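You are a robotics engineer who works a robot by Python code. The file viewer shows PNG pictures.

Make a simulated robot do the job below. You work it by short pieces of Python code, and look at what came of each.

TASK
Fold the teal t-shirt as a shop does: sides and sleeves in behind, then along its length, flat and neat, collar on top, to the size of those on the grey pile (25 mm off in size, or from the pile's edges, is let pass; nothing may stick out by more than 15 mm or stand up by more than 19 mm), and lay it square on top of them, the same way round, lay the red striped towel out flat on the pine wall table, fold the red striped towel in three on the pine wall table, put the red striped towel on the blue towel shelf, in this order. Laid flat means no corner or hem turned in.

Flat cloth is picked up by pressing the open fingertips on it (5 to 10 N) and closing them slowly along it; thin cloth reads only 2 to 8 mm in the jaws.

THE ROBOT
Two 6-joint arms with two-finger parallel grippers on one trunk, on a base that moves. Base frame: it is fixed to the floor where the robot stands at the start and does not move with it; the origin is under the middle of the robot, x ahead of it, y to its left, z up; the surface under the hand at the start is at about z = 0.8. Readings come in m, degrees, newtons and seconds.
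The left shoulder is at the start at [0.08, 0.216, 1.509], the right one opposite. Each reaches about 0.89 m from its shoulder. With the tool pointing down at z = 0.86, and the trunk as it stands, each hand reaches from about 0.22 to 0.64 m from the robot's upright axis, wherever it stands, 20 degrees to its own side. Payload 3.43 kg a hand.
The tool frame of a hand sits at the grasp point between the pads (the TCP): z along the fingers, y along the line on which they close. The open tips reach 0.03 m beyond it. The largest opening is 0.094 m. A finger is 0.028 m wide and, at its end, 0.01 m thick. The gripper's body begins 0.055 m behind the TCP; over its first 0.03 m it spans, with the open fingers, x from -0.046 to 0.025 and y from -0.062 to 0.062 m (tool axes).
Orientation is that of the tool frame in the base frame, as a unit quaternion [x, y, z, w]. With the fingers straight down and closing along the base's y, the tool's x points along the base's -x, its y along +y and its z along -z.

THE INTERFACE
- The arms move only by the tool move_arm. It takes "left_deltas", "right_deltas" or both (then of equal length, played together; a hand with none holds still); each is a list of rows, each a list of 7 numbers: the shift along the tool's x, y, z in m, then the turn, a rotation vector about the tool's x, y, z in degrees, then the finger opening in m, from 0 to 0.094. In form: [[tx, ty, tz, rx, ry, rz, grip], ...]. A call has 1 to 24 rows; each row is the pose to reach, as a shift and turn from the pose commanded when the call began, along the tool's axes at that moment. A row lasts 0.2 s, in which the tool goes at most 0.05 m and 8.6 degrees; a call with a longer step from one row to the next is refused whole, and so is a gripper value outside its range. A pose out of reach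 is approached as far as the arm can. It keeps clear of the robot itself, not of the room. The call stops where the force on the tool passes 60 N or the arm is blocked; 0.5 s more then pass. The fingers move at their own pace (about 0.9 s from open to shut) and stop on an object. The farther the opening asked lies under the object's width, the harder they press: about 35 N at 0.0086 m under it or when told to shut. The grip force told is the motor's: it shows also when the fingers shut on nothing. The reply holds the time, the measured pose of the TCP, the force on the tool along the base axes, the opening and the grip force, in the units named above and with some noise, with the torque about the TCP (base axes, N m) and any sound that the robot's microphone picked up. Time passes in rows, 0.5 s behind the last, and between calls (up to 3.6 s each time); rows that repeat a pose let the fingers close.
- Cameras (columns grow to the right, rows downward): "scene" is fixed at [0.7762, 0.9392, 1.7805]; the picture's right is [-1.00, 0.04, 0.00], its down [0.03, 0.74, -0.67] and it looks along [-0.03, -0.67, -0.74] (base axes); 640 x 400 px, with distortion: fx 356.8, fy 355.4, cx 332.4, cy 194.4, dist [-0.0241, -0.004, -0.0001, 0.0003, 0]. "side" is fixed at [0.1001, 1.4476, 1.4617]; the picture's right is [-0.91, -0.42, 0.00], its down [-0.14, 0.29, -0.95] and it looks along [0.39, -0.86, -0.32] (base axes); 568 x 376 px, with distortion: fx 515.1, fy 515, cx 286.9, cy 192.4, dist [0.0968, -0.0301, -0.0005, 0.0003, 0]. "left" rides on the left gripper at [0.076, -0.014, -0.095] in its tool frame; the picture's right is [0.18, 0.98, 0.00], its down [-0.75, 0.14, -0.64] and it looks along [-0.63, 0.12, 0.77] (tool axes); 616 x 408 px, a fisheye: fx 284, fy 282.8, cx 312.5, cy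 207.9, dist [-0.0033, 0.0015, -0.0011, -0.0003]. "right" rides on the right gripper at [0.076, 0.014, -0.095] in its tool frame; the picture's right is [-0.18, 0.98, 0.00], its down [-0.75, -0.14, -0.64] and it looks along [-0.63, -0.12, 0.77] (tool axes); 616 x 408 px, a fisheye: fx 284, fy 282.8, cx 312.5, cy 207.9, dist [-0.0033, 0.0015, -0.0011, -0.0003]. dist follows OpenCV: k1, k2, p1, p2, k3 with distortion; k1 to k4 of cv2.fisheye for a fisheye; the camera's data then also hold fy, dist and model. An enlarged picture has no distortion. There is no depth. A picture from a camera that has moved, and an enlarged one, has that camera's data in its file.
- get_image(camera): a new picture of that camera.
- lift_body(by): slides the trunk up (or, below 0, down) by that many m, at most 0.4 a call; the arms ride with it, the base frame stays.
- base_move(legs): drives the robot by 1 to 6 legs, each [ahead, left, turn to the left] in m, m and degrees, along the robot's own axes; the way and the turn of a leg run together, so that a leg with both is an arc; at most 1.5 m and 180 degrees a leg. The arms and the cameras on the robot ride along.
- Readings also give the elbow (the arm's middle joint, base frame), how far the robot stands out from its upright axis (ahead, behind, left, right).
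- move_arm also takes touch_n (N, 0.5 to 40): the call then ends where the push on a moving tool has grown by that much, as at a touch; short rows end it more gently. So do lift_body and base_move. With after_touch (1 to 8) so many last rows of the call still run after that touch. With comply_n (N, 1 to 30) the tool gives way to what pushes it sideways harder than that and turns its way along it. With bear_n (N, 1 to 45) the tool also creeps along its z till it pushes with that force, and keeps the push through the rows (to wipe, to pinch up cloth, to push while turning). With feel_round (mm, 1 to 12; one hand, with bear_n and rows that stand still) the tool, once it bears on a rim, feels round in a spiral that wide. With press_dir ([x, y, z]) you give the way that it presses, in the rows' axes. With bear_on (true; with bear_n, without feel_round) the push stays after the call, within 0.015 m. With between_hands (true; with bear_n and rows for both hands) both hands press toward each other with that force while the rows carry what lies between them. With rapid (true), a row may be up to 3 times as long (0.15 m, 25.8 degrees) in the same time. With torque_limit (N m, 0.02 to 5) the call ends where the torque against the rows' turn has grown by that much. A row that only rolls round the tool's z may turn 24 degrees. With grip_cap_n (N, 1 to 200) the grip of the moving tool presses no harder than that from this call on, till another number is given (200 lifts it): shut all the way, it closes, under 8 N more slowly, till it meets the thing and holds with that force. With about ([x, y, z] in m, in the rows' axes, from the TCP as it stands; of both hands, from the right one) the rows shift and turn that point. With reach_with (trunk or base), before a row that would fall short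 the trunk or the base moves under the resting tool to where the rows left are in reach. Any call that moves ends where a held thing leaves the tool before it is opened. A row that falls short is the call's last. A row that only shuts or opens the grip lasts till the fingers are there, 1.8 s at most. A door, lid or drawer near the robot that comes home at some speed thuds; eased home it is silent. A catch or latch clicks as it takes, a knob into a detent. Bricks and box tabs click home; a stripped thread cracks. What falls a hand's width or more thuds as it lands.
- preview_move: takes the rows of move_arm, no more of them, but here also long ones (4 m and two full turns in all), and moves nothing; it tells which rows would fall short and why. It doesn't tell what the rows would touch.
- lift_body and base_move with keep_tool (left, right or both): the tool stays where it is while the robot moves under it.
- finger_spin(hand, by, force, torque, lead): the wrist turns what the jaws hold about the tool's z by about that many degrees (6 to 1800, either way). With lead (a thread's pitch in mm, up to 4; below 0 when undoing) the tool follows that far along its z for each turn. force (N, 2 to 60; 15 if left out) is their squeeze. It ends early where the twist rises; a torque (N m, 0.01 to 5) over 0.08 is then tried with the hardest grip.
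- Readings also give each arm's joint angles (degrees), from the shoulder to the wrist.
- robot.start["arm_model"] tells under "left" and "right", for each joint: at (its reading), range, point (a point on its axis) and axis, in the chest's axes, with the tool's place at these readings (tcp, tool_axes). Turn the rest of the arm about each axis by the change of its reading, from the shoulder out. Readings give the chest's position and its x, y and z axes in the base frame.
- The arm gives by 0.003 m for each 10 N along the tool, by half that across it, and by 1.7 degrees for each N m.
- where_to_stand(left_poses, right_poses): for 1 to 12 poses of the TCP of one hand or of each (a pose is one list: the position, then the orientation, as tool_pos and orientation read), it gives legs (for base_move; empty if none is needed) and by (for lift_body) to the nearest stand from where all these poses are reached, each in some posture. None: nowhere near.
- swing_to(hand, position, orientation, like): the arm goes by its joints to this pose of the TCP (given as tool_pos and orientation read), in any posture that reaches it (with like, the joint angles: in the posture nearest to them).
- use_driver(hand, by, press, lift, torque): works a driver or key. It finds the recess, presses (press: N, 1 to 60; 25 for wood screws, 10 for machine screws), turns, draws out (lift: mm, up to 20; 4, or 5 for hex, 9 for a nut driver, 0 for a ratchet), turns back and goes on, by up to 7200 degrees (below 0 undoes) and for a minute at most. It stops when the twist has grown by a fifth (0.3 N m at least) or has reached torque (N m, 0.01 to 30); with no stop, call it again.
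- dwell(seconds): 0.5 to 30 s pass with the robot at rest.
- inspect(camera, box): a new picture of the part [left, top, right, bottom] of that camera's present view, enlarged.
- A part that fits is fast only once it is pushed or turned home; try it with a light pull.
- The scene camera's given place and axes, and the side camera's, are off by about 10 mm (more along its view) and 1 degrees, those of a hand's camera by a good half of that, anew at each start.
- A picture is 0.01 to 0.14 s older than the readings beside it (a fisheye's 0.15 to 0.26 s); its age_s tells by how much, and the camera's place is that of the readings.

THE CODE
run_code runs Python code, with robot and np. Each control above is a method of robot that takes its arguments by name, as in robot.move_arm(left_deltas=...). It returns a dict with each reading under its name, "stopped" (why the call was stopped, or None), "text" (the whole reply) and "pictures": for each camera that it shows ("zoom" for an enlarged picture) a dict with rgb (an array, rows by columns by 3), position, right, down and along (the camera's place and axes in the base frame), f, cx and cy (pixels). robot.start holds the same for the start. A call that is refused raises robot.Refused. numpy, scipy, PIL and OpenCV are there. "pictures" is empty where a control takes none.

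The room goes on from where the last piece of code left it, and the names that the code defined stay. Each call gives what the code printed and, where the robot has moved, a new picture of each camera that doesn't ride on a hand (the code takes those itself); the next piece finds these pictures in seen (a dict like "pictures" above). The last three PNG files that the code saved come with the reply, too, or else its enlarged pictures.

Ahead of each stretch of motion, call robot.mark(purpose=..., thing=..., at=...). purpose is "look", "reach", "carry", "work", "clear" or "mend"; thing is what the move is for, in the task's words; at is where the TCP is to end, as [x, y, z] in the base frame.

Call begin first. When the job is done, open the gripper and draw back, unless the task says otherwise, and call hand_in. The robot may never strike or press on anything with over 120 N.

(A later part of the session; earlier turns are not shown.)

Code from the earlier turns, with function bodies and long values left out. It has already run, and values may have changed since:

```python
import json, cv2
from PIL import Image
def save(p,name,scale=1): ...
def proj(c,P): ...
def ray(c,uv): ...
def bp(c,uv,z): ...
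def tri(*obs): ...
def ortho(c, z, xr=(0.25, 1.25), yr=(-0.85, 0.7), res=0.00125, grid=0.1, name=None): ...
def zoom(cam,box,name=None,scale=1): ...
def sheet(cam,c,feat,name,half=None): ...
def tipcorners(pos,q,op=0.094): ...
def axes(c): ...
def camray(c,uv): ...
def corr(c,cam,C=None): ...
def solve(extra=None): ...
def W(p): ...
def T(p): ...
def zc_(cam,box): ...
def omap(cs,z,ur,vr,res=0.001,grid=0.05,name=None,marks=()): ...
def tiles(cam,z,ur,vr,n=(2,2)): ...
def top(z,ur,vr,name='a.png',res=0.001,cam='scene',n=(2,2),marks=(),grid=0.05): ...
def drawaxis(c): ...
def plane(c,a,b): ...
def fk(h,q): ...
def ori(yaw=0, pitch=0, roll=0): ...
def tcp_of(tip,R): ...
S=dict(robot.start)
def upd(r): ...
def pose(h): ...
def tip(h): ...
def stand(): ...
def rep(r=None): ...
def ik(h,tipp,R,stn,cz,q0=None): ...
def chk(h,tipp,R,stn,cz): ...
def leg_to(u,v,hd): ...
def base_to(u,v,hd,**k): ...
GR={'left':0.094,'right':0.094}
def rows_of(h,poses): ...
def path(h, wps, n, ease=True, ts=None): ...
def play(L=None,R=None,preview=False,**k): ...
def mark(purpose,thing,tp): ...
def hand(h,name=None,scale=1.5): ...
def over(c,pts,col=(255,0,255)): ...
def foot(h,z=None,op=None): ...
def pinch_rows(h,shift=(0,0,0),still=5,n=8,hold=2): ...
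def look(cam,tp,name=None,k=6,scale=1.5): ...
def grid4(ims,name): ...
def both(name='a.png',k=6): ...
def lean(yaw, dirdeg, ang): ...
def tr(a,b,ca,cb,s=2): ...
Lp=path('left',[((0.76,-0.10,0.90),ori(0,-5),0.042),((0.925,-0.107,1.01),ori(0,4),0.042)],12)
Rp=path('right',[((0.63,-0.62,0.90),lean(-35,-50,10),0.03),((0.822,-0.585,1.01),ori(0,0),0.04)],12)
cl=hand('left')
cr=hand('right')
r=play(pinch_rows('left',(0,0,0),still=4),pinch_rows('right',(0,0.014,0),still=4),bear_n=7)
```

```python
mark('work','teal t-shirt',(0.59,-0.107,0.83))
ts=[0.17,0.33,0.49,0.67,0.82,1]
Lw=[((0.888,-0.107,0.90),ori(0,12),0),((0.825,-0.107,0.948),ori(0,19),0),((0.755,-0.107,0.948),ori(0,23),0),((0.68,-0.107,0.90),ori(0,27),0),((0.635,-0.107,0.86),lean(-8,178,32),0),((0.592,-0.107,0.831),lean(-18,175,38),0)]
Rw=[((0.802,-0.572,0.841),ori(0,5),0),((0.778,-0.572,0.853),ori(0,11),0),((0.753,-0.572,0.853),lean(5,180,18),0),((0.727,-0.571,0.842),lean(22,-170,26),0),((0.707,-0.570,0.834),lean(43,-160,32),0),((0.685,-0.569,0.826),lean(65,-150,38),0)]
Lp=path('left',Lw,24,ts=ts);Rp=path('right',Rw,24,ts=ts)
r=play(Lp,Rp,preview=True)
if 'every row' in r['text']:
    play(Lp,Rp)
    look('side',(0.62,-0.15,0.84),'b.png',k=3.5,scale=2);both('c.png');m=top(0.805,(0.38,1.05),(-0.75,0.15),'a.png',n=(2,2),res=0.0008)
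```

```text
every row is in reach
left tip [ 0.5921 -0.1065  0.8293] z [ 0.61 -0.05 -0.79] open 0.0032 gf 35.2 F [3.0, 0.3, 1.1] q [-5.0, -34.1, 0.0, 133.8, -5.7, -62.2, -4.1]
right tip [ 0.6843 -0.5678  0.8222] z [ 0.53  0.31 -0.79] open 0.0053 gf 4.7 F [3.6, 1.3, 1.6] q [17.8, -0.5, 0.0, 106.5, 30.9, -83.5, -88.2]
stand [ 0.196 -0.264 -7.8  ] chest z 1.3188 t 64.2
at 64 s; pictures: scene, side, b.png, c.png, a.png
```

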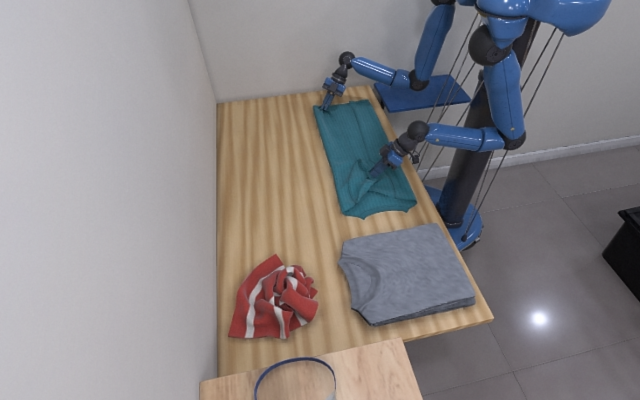

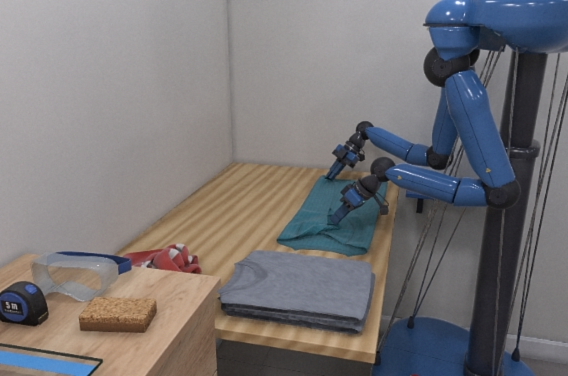

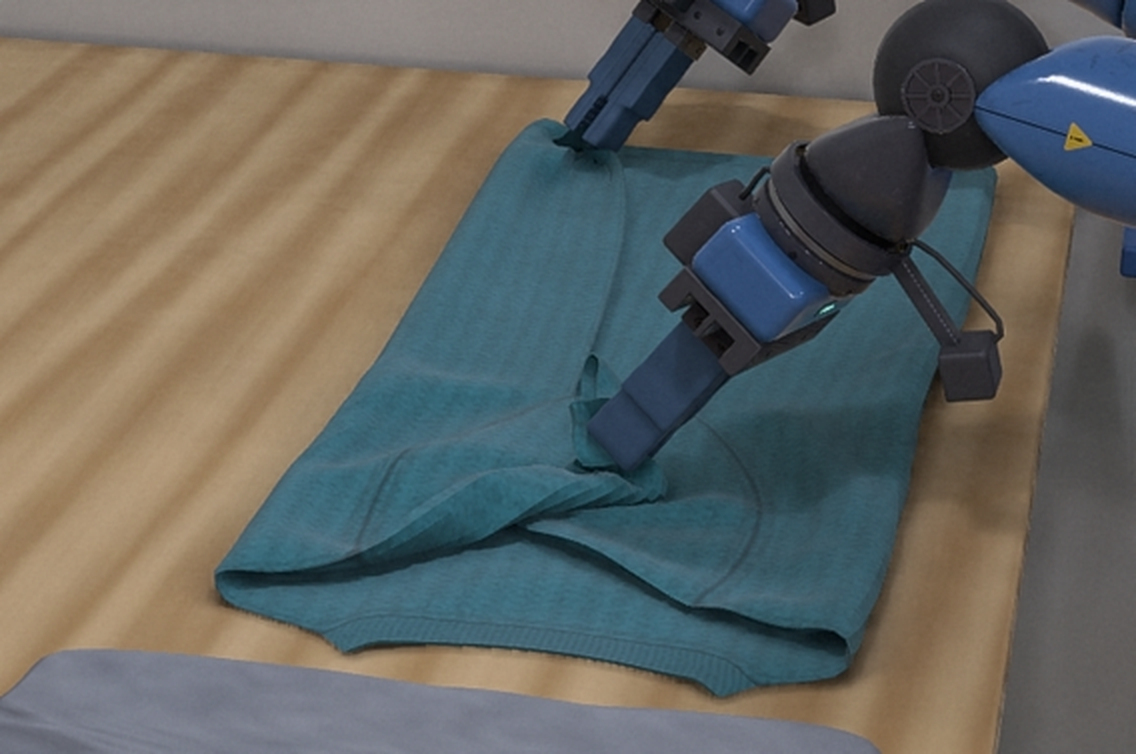

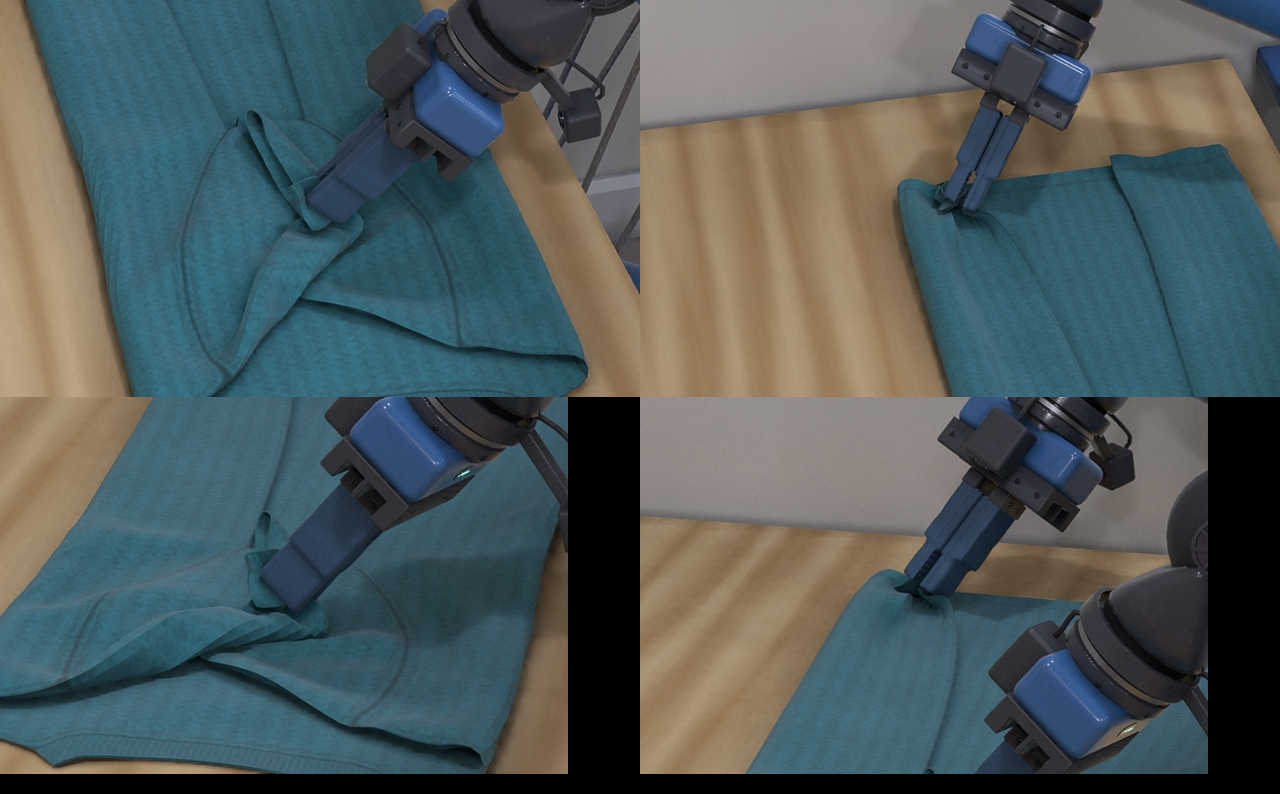

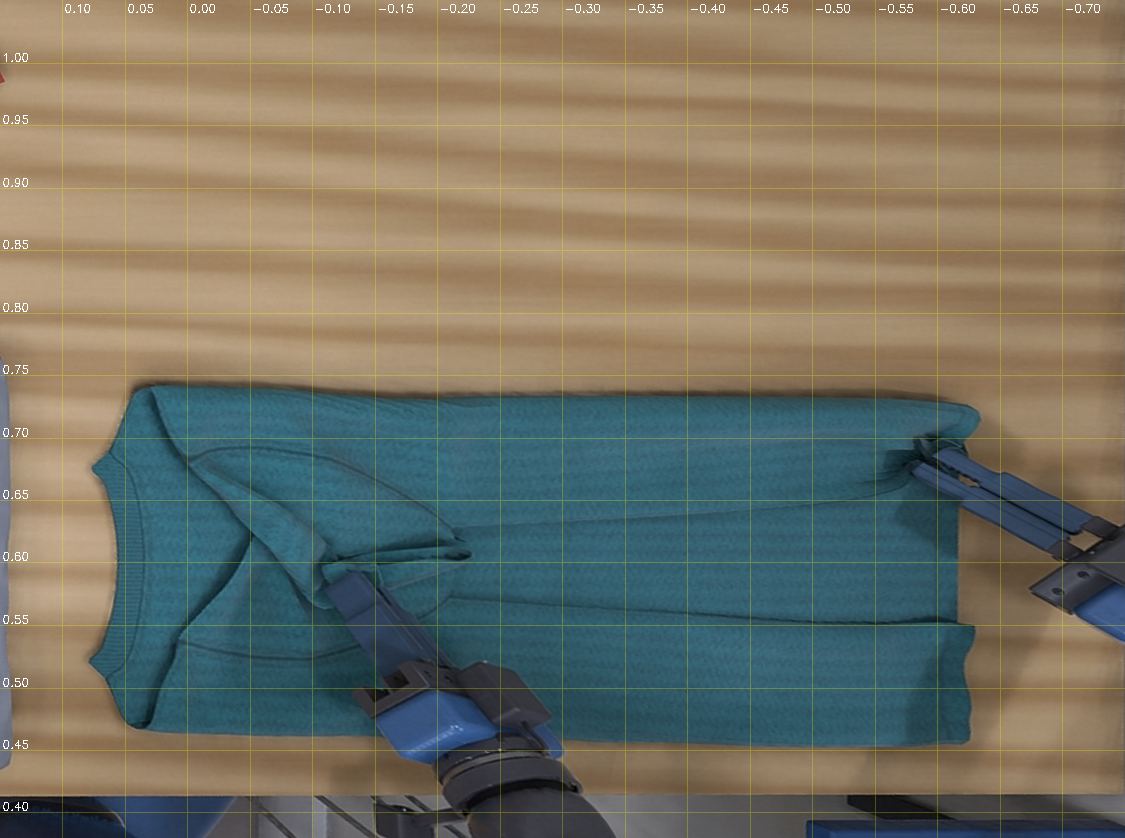

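```python
mark('work','teal t-shirt',(0.66,-0.107,0.875))
RL0=pose('left')[1];RR0=pose('right')[1];pl=tip('left');pr=tip('right')
RL=lean(0,180,20);RR=lean(55,-130,20)
ts=[0.25,0.4,0.68,1]
Lp=path('left',[(pl+[0,0,0.001],RL0,0.03),(pl+[-0.002,0,0.003],RL0,0.035),(pl+[-0.008,0,0.04],lean(-9,177,29),0.035),((0.64,-0.107,0.885),RL,0.035)],12,ts=ts,ease=False)
Rp=path('right',[(pr+[0,0,0.005],RR0,0.028),(pr+[-0.002,-0.001,0.008],RR0,0.03),(pr+[-0.005,-0.003,0.04],lean(60,-140,29),0.025),((0.70,-0.53,0.87),RR,0.012)],12,ts=ts,ease=False)
r=play(Lp,Rp,preview=True)
if 'every row' in r['text']:
    play(Lp,Rp)
    a1=look('scene',(0.61,-0.1,0.82),'a.png',k=6,scale=2);a2=look('side',(0.61,-0.1,0.82),'b.png',k=6,scale=2)
    b1=look('scene',(0.68,-0.57,0.82),k=8);b2=look('side',(0.68,-0.57,0.82),k=8);grid4([b1['rgb'],b2['rgb']],'c.png')
```

```text
every row is in reach
left tip [ 0.6406 -0.1072  0.8847] z [ 0.35 -0.   -0.94] open 0.0332 gf 0.1 F [-1.3, 1.3, 1.6] q [-2.1, -9.6, 0.0, 134.2, -3.6, -104.7, 8.5]
right tip [ 0.7003 -0.5305  0.8704] z [ 0.22  0.26 -0.94] open 0.0118 gf 0.1 F [0.6, 0.6, 2.5] q [6.2, 13.3, 0.0, 104.8, 18.7, -108.3, -61.9]
stand [ 0.196 -0.264 -7.8  ] chest z 1.3188 t 68.0
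at 68 s; pictures: scene, side, a.png, b.png, c.png
```

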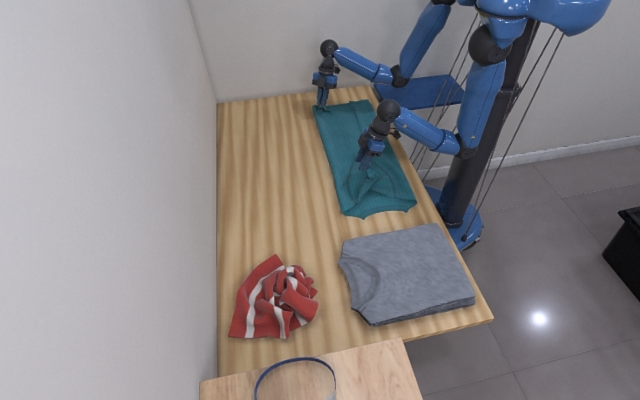

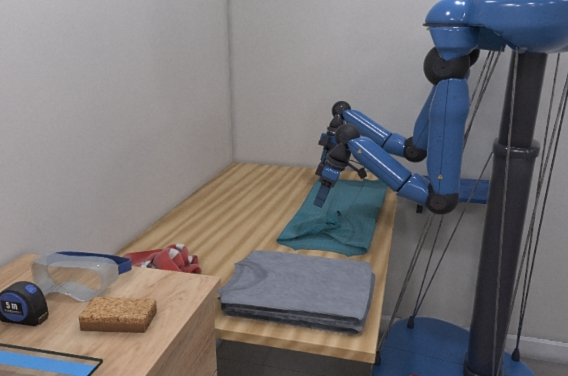

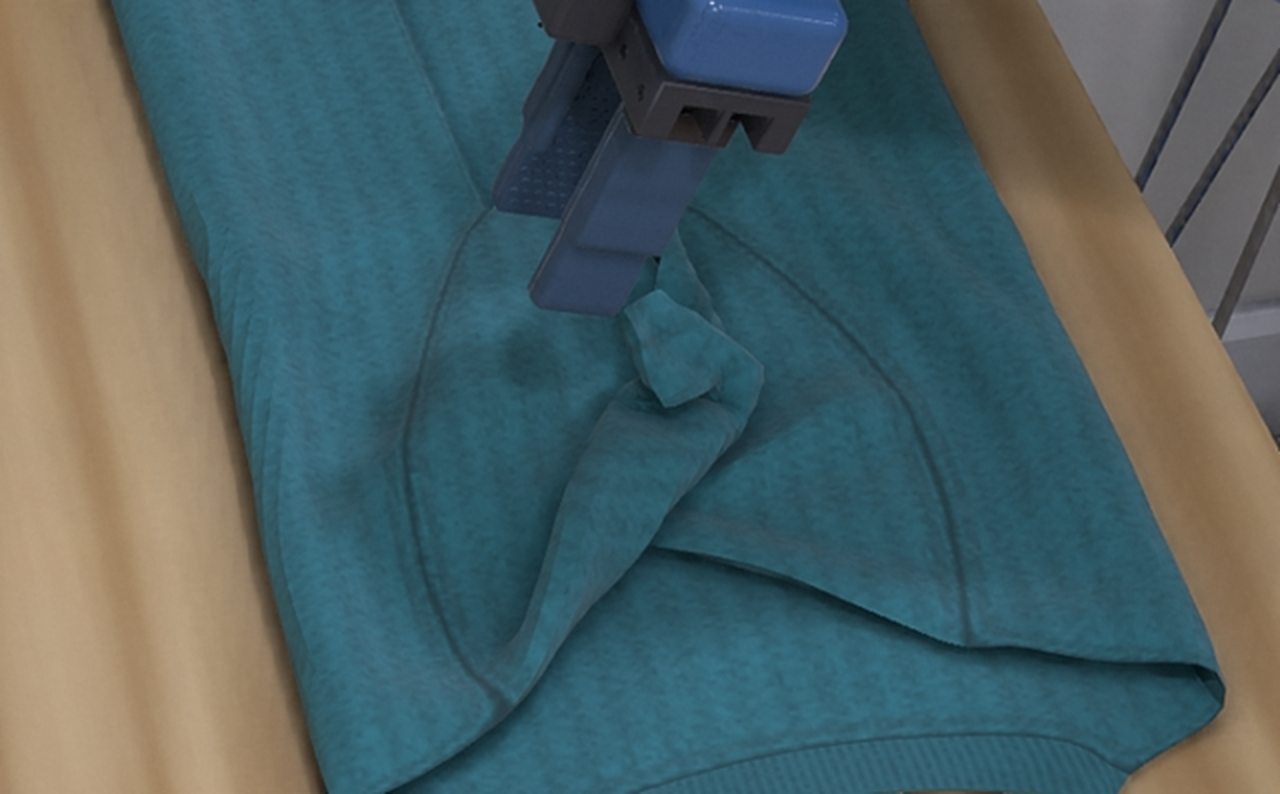

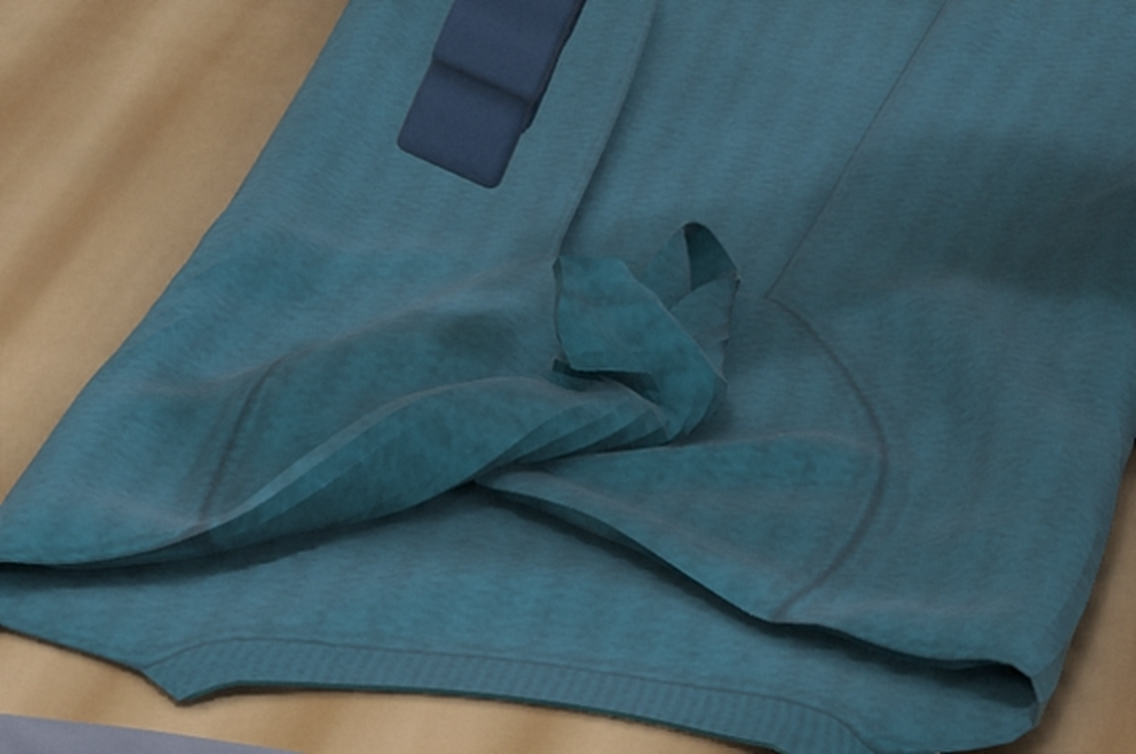

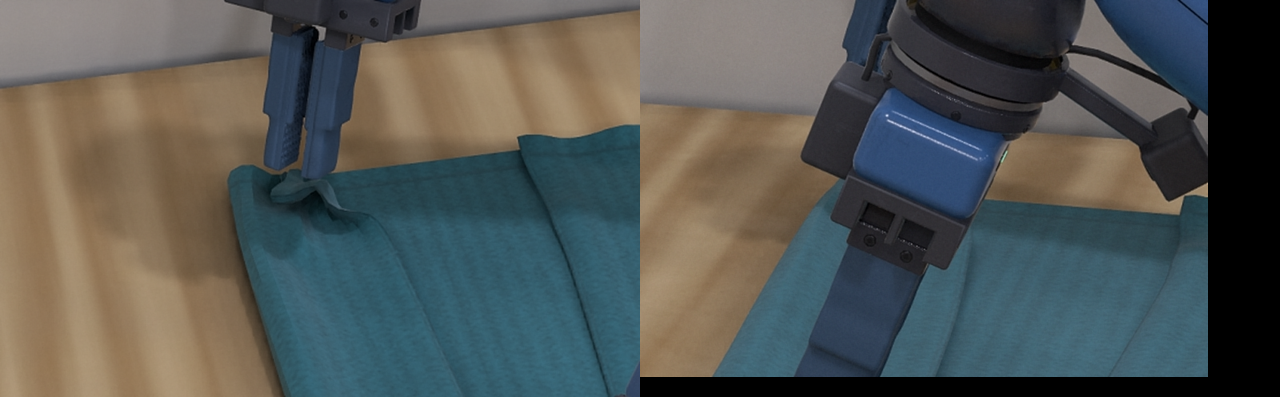

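```python
for k,a,b in [('tab1',(624,310),(555,260)),('tab2',(660,290),(620,260)),('tab3',(667,407),(572,368)),('bend',(763,368),(725,385)),('seam sh',(505,708),(200,530)),('seam mid',(410,400),(272,368)),('near sh',(968,646),(778,620)),('pit',(490,208),(557,255))]:
    print(k,tr(a,b,a1,a2))
cr=hand('right');cl=hand('left')
omap(cr,0.815,(0.58,0.8),(-0.68,-0.42),0.0004,0.02,'a.png',foot('right',0.815))
top(0.815,(0.58,0.8),(-0.68,-0.42),'b.png',n=(1,1),res=0.0004,grid=0.02)
omap(cl,0.82,(0.48,0.78),(-0.27,0.05),0.0004,0.02,'c.png',foot('left',0.82));
```

```text
tab1 (array([ 0.6166, -0.1105,  0.8512]), [0.0011, 0.0011])
tab2 (array([ 0.6014, -0.12  ,  0.8485]), [0.0003, 0.0003])
tab3 (array([ 0.6077, -0.0863,  0.8305]), [0.0005, 0.0005])
bend (array([ 0.5699, -0.1042,  0.8222]), [0.0003, 0.0003])
seam sh (array([0.6854, 0.0114, 0.8177]), [0.0001, 0.0001])
seam mid (array([ 0.6883, -0.1138,  0.8158]), [0.008, 0.008])
near sh (array([0.5392, 0.0117, 0.8098]), [0.0002, 0.0002])
pit (array([ 0.6328, -0.2045,  0.8138]), [0.0001, 0.0001])
at 68 s; pictures: a.png, b.png, c.png
```

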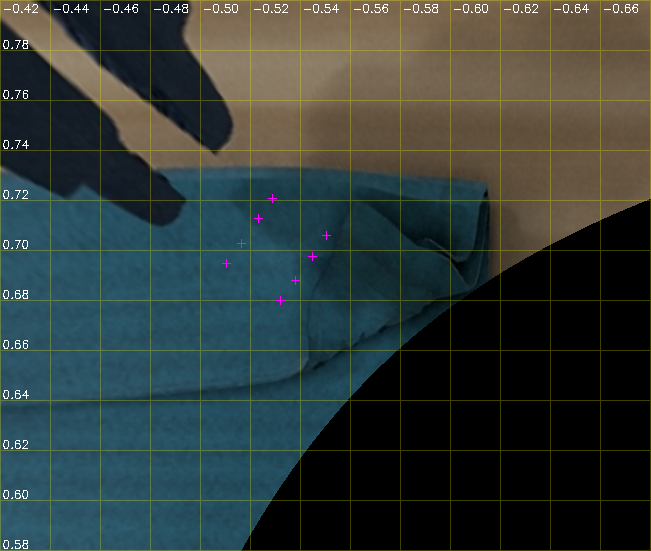

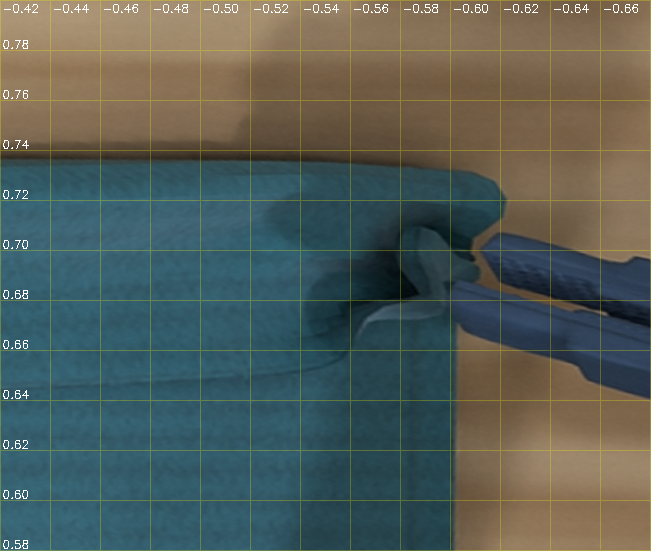

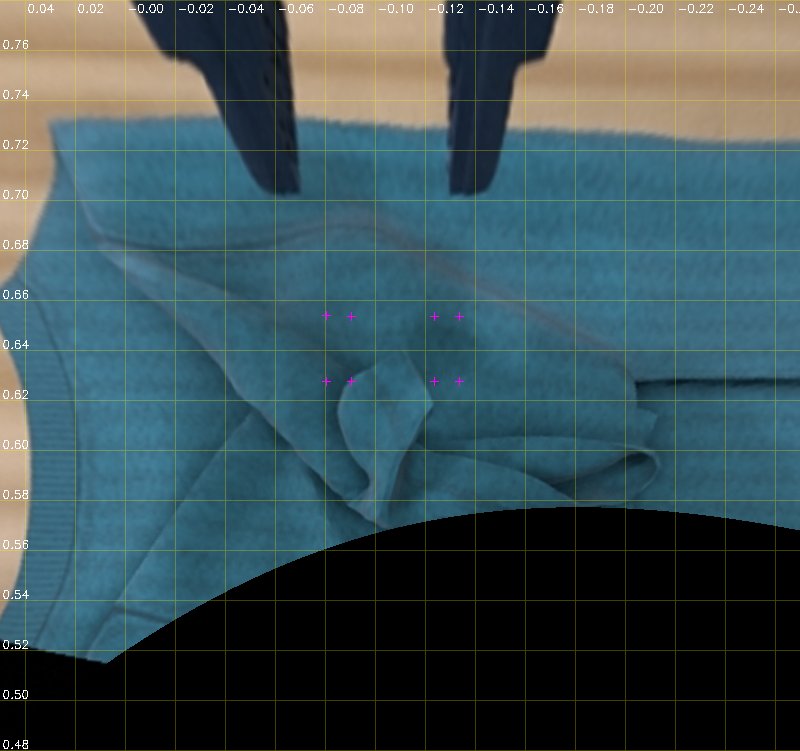

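```python
mark('work','teal t-shirt',(0.485,-0.10,0.822))
ts=[0.14,0.28,0.5,1]
Lp=path('left',[((0.668,-0.104,0.858),RL,0.035),((0.664,-0.103,0.826),RL,0.035),((0.61,-0.103,0.8225),RL,0.035),((0.485,-0.10,0.821),lean(0,180,17),0.035)],21,ts=ts,ease=False)
Rp=path('right',[((0.706,-0.522,0.845),RR,0.012),((0.702,-0.525,0.822),RR,0.012),((0.679,-0.554,0.818),RR,0.012),((0.612,-0.634,0.8145),RR,0.012)],21,ts=ts,ease=False)
r=play(Lp,Rp,preview=True)
if 'every row' in r['text']:
    play(Lp,Rp)
    look('side',(0.6,-0.15,0.84),'b.png',k=3.5,scale=2);both('c.png');m=top(0.808,(0.38,0.85),(-0.75,0.15),'a.png',n=(1,3),res=0.0007)
```

```text
every row is in reach
left tip [ 0.4851 -0.0996  0.8214] z [ 0.29 -0.   -0.96] open 0.0353 gf 0.1 F [0.8, 1.7, 2.9] q [-10.5, -39.2, 0.0, 141.5, -5.2, -86.3, 18.2]
right tip [ 0.6116 -0.6331  0.8139] z [ 0.22  0.27 -0.94] open 0.0118 gf 0.0 F [1.4, 1.5, 1.4] q [25.3, 4.6, 0.0, 105.5, 21.0, -106.7, -81.7]
stand [ 0.196 -0.264 -7.8  ] chest z 1.3188 t 73.2
at 73 s; pictures: scene, side, b.png, c.png, a.png
```

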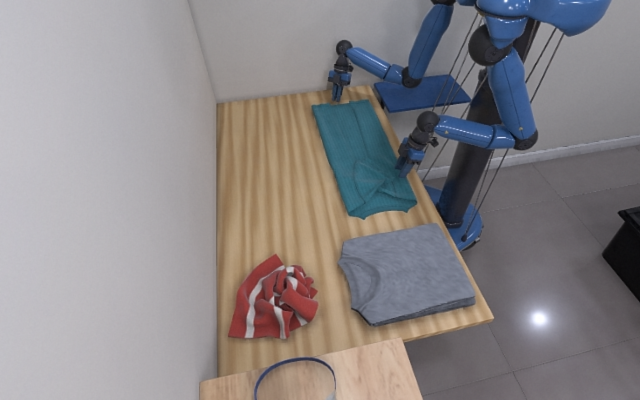

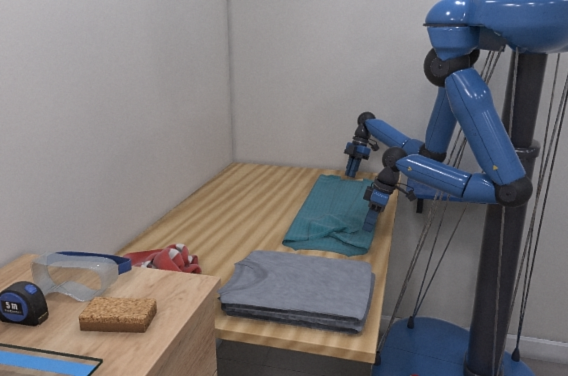

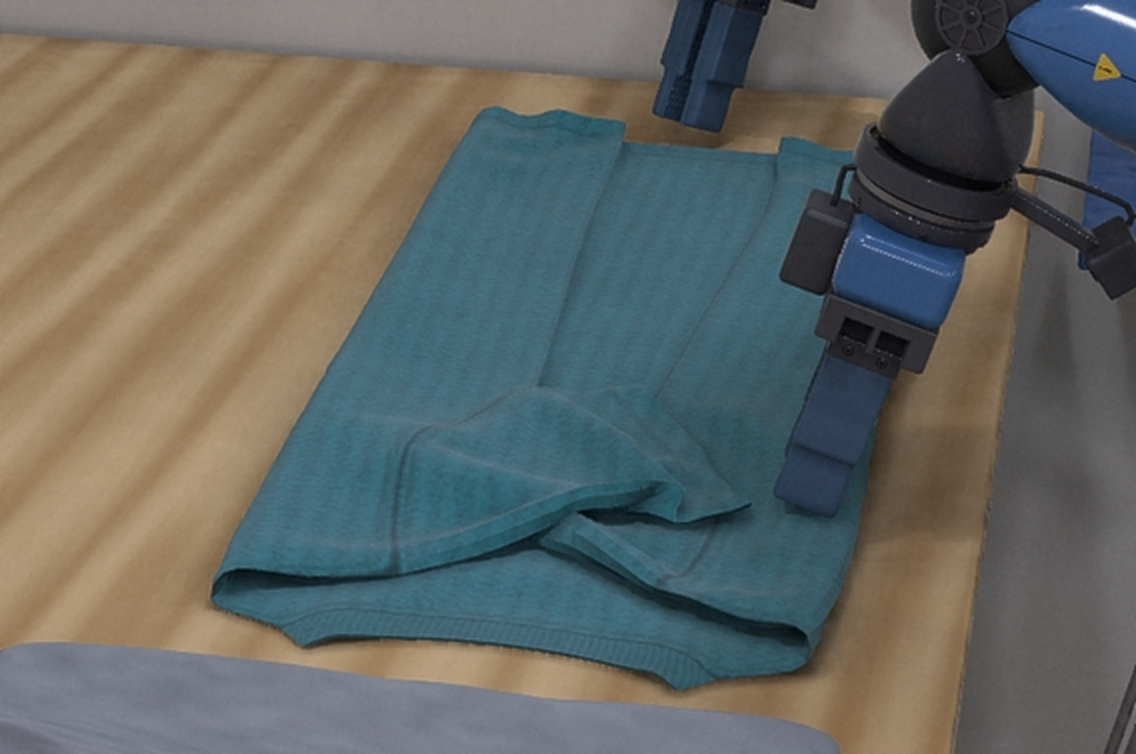

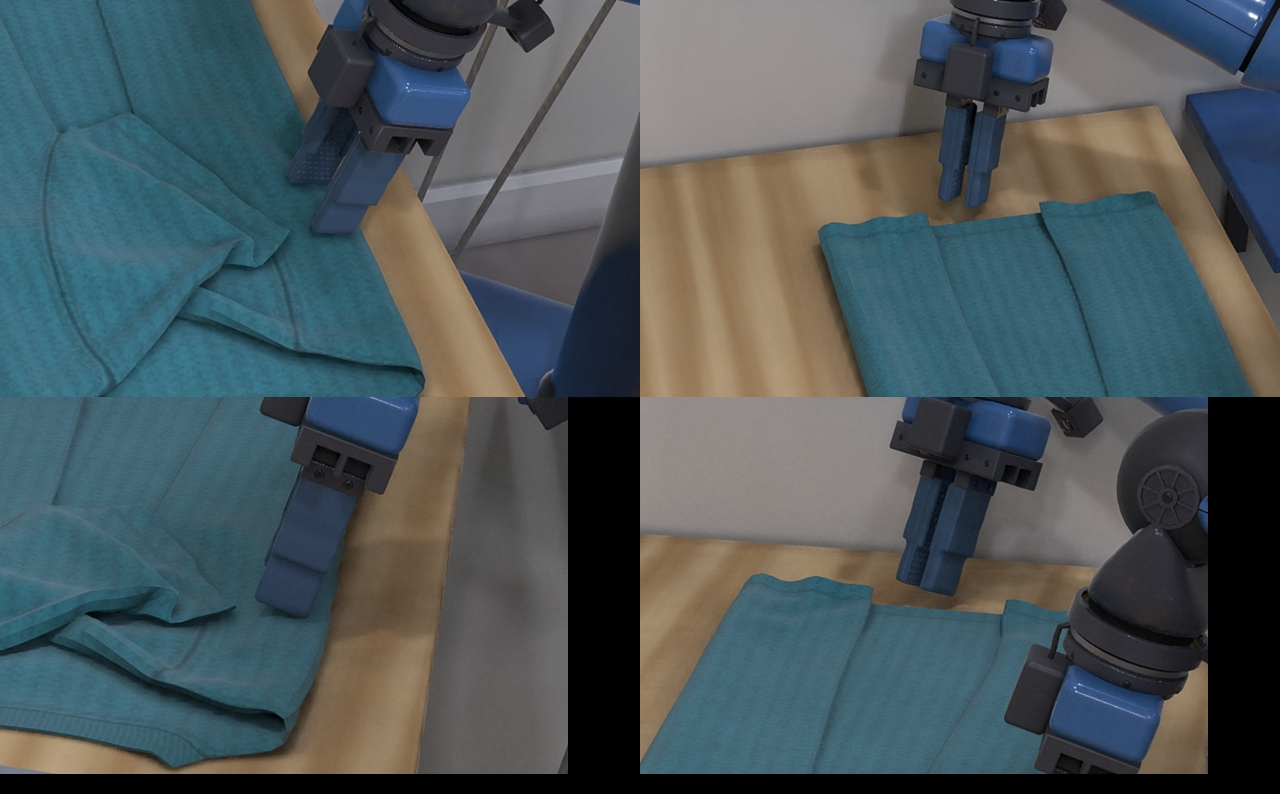

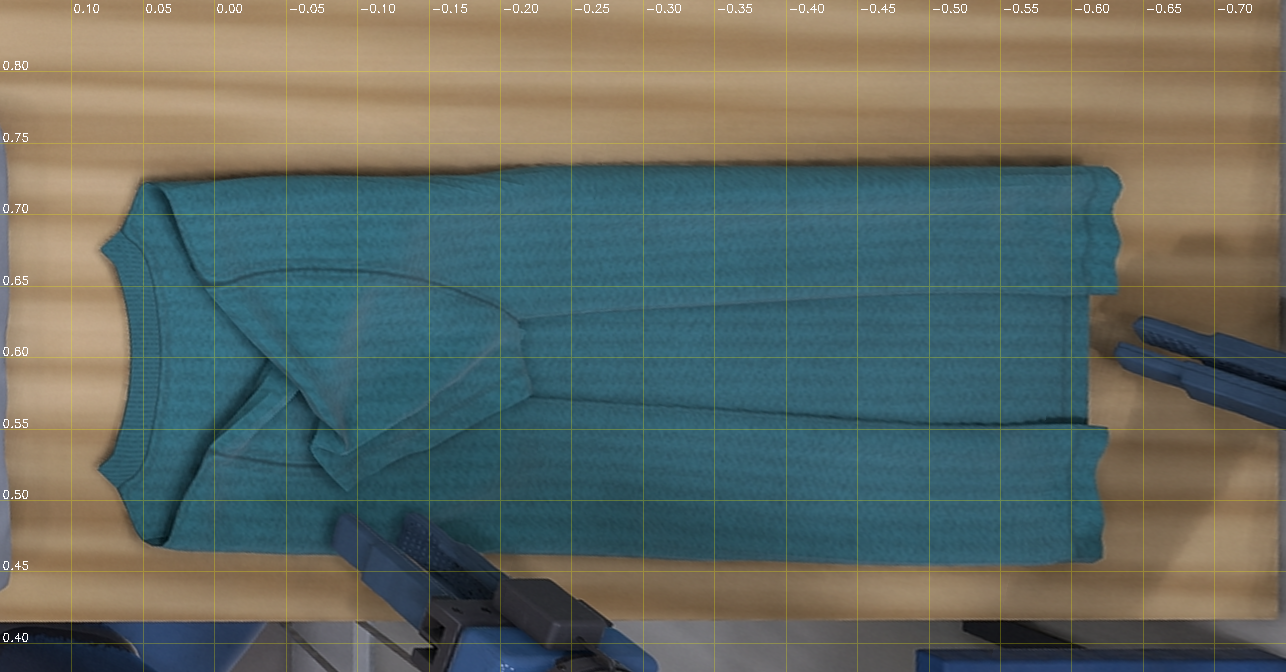

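```python
from scipy import ndimage as ndi
def hmap(ur,vr,zs,n=(2,2),res=0.001,win=9,name='a.png',zr=None,extra=None):
    zc=np.mean(zs);m=0.03
    A=tiles('scene',zc,(ur[0]-m,ur[1]+m),(vr[0]-m,vr[1]+m),n);B=tiles('side',zc,(ur[0]-m,ur[1]+m),(vr[0]-m,vr[1]+m),(n[0],1)) if extra is None else extra
    sc=[]
    def prep(im):
        g=np.log(im.astype(np.float32).sum(2)+10)
        g=ndi.gaussian_filter(g,(0.9,2.0))-ndi.gaussian_filter(g,(4,6))
        return g/np.sqrt(ndi.gaussian_filter(g*g,6)+1e-6)
    for z in zs:
        a=prep(omap(A,z,ur,vr,res,0));b=prep(omap(B,z,ur,vr,res,0))
        f=lambda x:ndi.gaussian_filter(x,win)
        sc.append(f(a*b)/np.sqrt(f(a*a)*f(b*b)+1e-9))
    sc=np.array(sc);sc=ndi.gaussian_filter1d(sc,0.7,axis=0);H=np.asarray(zs)[sc.argmax(0)];Q=sc.max(0)
    zr=zr or (zs[0],zs[-1])
    col=cv2.applyColorMap((np.clip((H-zr[0])/(zr[1]-zr[0]),0,1)*255).astype(np.uint8),cv2.COLORMAP_JET)[...,::-1].copy();col[Q<0.25]//=3
    ref=omap(A,float(np.median(H)),ur,vr,res,0)
    im=np.hstack([ref,col]);im=cv2.resize(im,None,fx=1.8,fy=1.8,interpolation=cv2.INTER_LINEAR)
    for i in range(15,H.shape[0],30):
        for j in range(15,H.shape[1],30):
            cv2.putText(im,'%d'%round((H[i,j]-0.8)*1000),(int((j+H.shape[1])*1.8)-8,int(i*1.8)+4),0,0.42,(255,255,255) if Q[i,j]>0.25 else (130,130,130),1)
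    Image.fromarray(im).save(name);return H,Q
H,Q=hmap((0.44,0.76),(-0.28,0.1),np.arange(0.796,0.846,0.001),win=7)
a1=look('scene',(0.6,-0.08,0.82),'b.png',k=6,scale=2);a2=look('side',(0.6,-0.08,0.82),'c.png',k=6,scale=2)
```

```text
at 73 s; pictures: a.png, b.png, c.png
```

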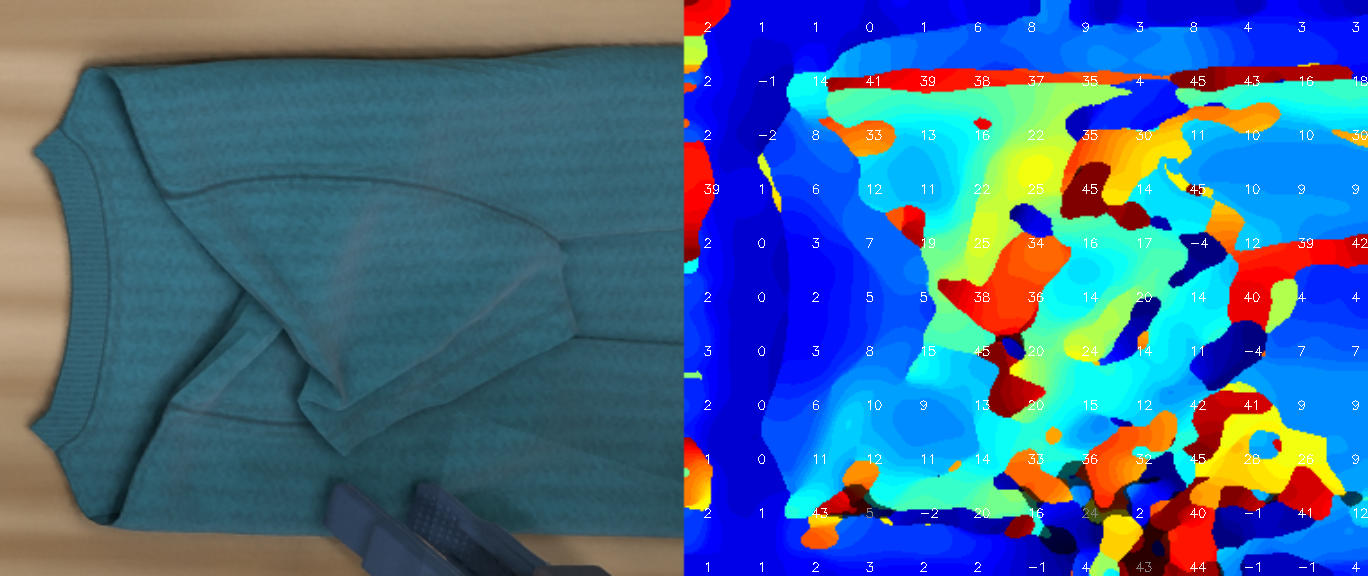

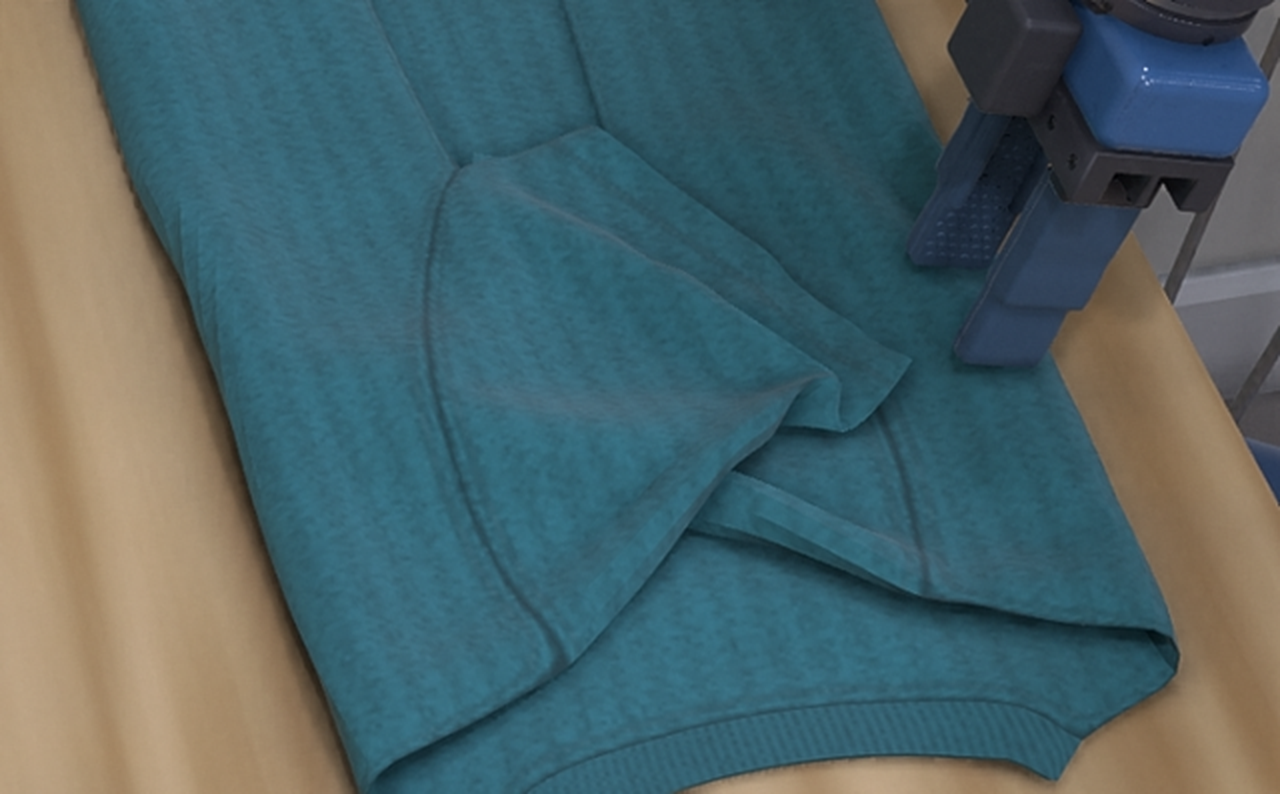

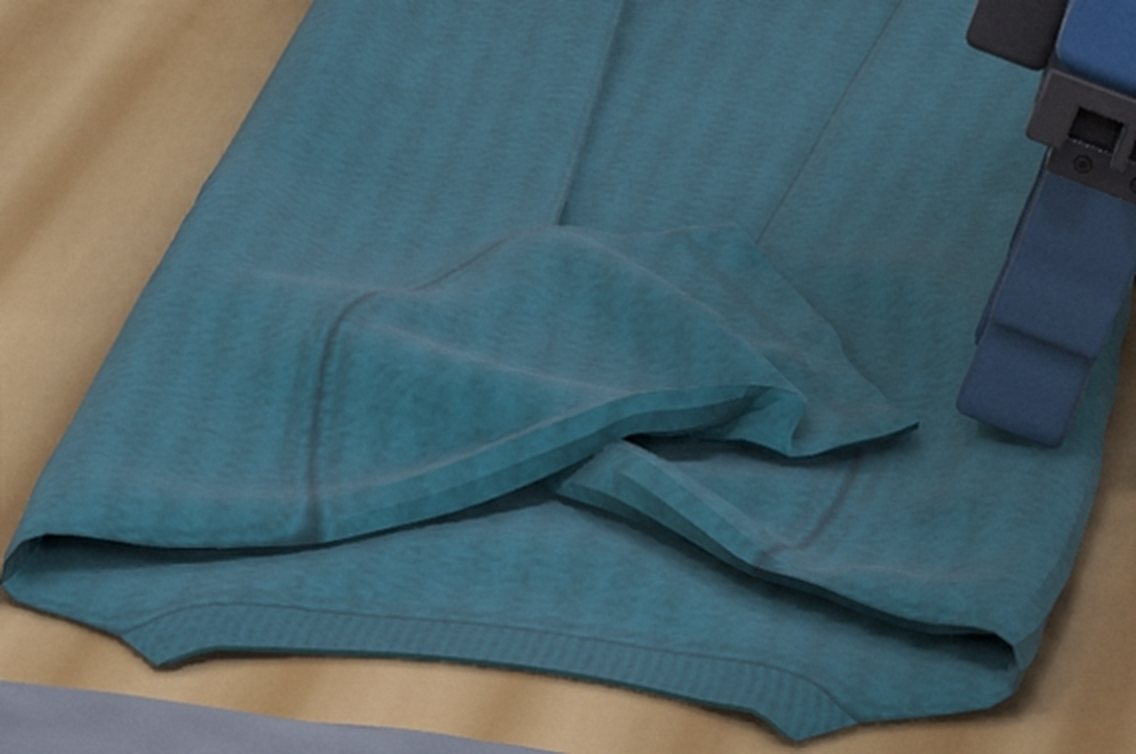

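```python
for k,a,b in [('apex',(812,378),(775,388)),('dip',(843,430),(795,456)),('tip',(912,357),(918,425)),('near edge in',(735,470),(622,442)),('near low',(690,532),(558,493)),('far sh',(563,668),(318,543)),('lowcorner',(598,126),(735,224))]:
    print(k,tr(a,b,a1,a2))
H,Q=hmap((0.42,0.83),(0.13,0.47),np.arange(0.796,0.86,0.001),win=7,name='a.png')
top(0.828,(0.40,0.85),(0.1,0.5),'b.png',n=(2,2),res=0.0005,grid=0.02)
top(0.828,(0.40,0.85),(0.1,0.5),'c.png',n=(2,1),res=0.0005,grid=0.02,cam='side');
```

```text
apex (array([ 0.5468, -0.0758,  0.8251]), [0.0001, 0.0001])
dip (array([ 0.5393, -0.0634,  0.8121]), [0.0, 0.0])
tip (array([ 0.5097, -0.0857,  0.8152]), [0.0009, 0.0009])
near edge in (array([ 0.5811, -0.0476,  0.8189]), [0.001, 0.001])
near low (array([ 0.5968, -0.0376,  0.8063]), [0.0004, 0.0004])
far sh (array([0.6503, 0.0068, 0.8058]), [0.0005, 0.0005])
lowcorner (array([ 0.5766, -0.2138,  0.8148]), [0.0004, 0.0004])
at 73 s; pictures: a.png, b.png, c.png
```

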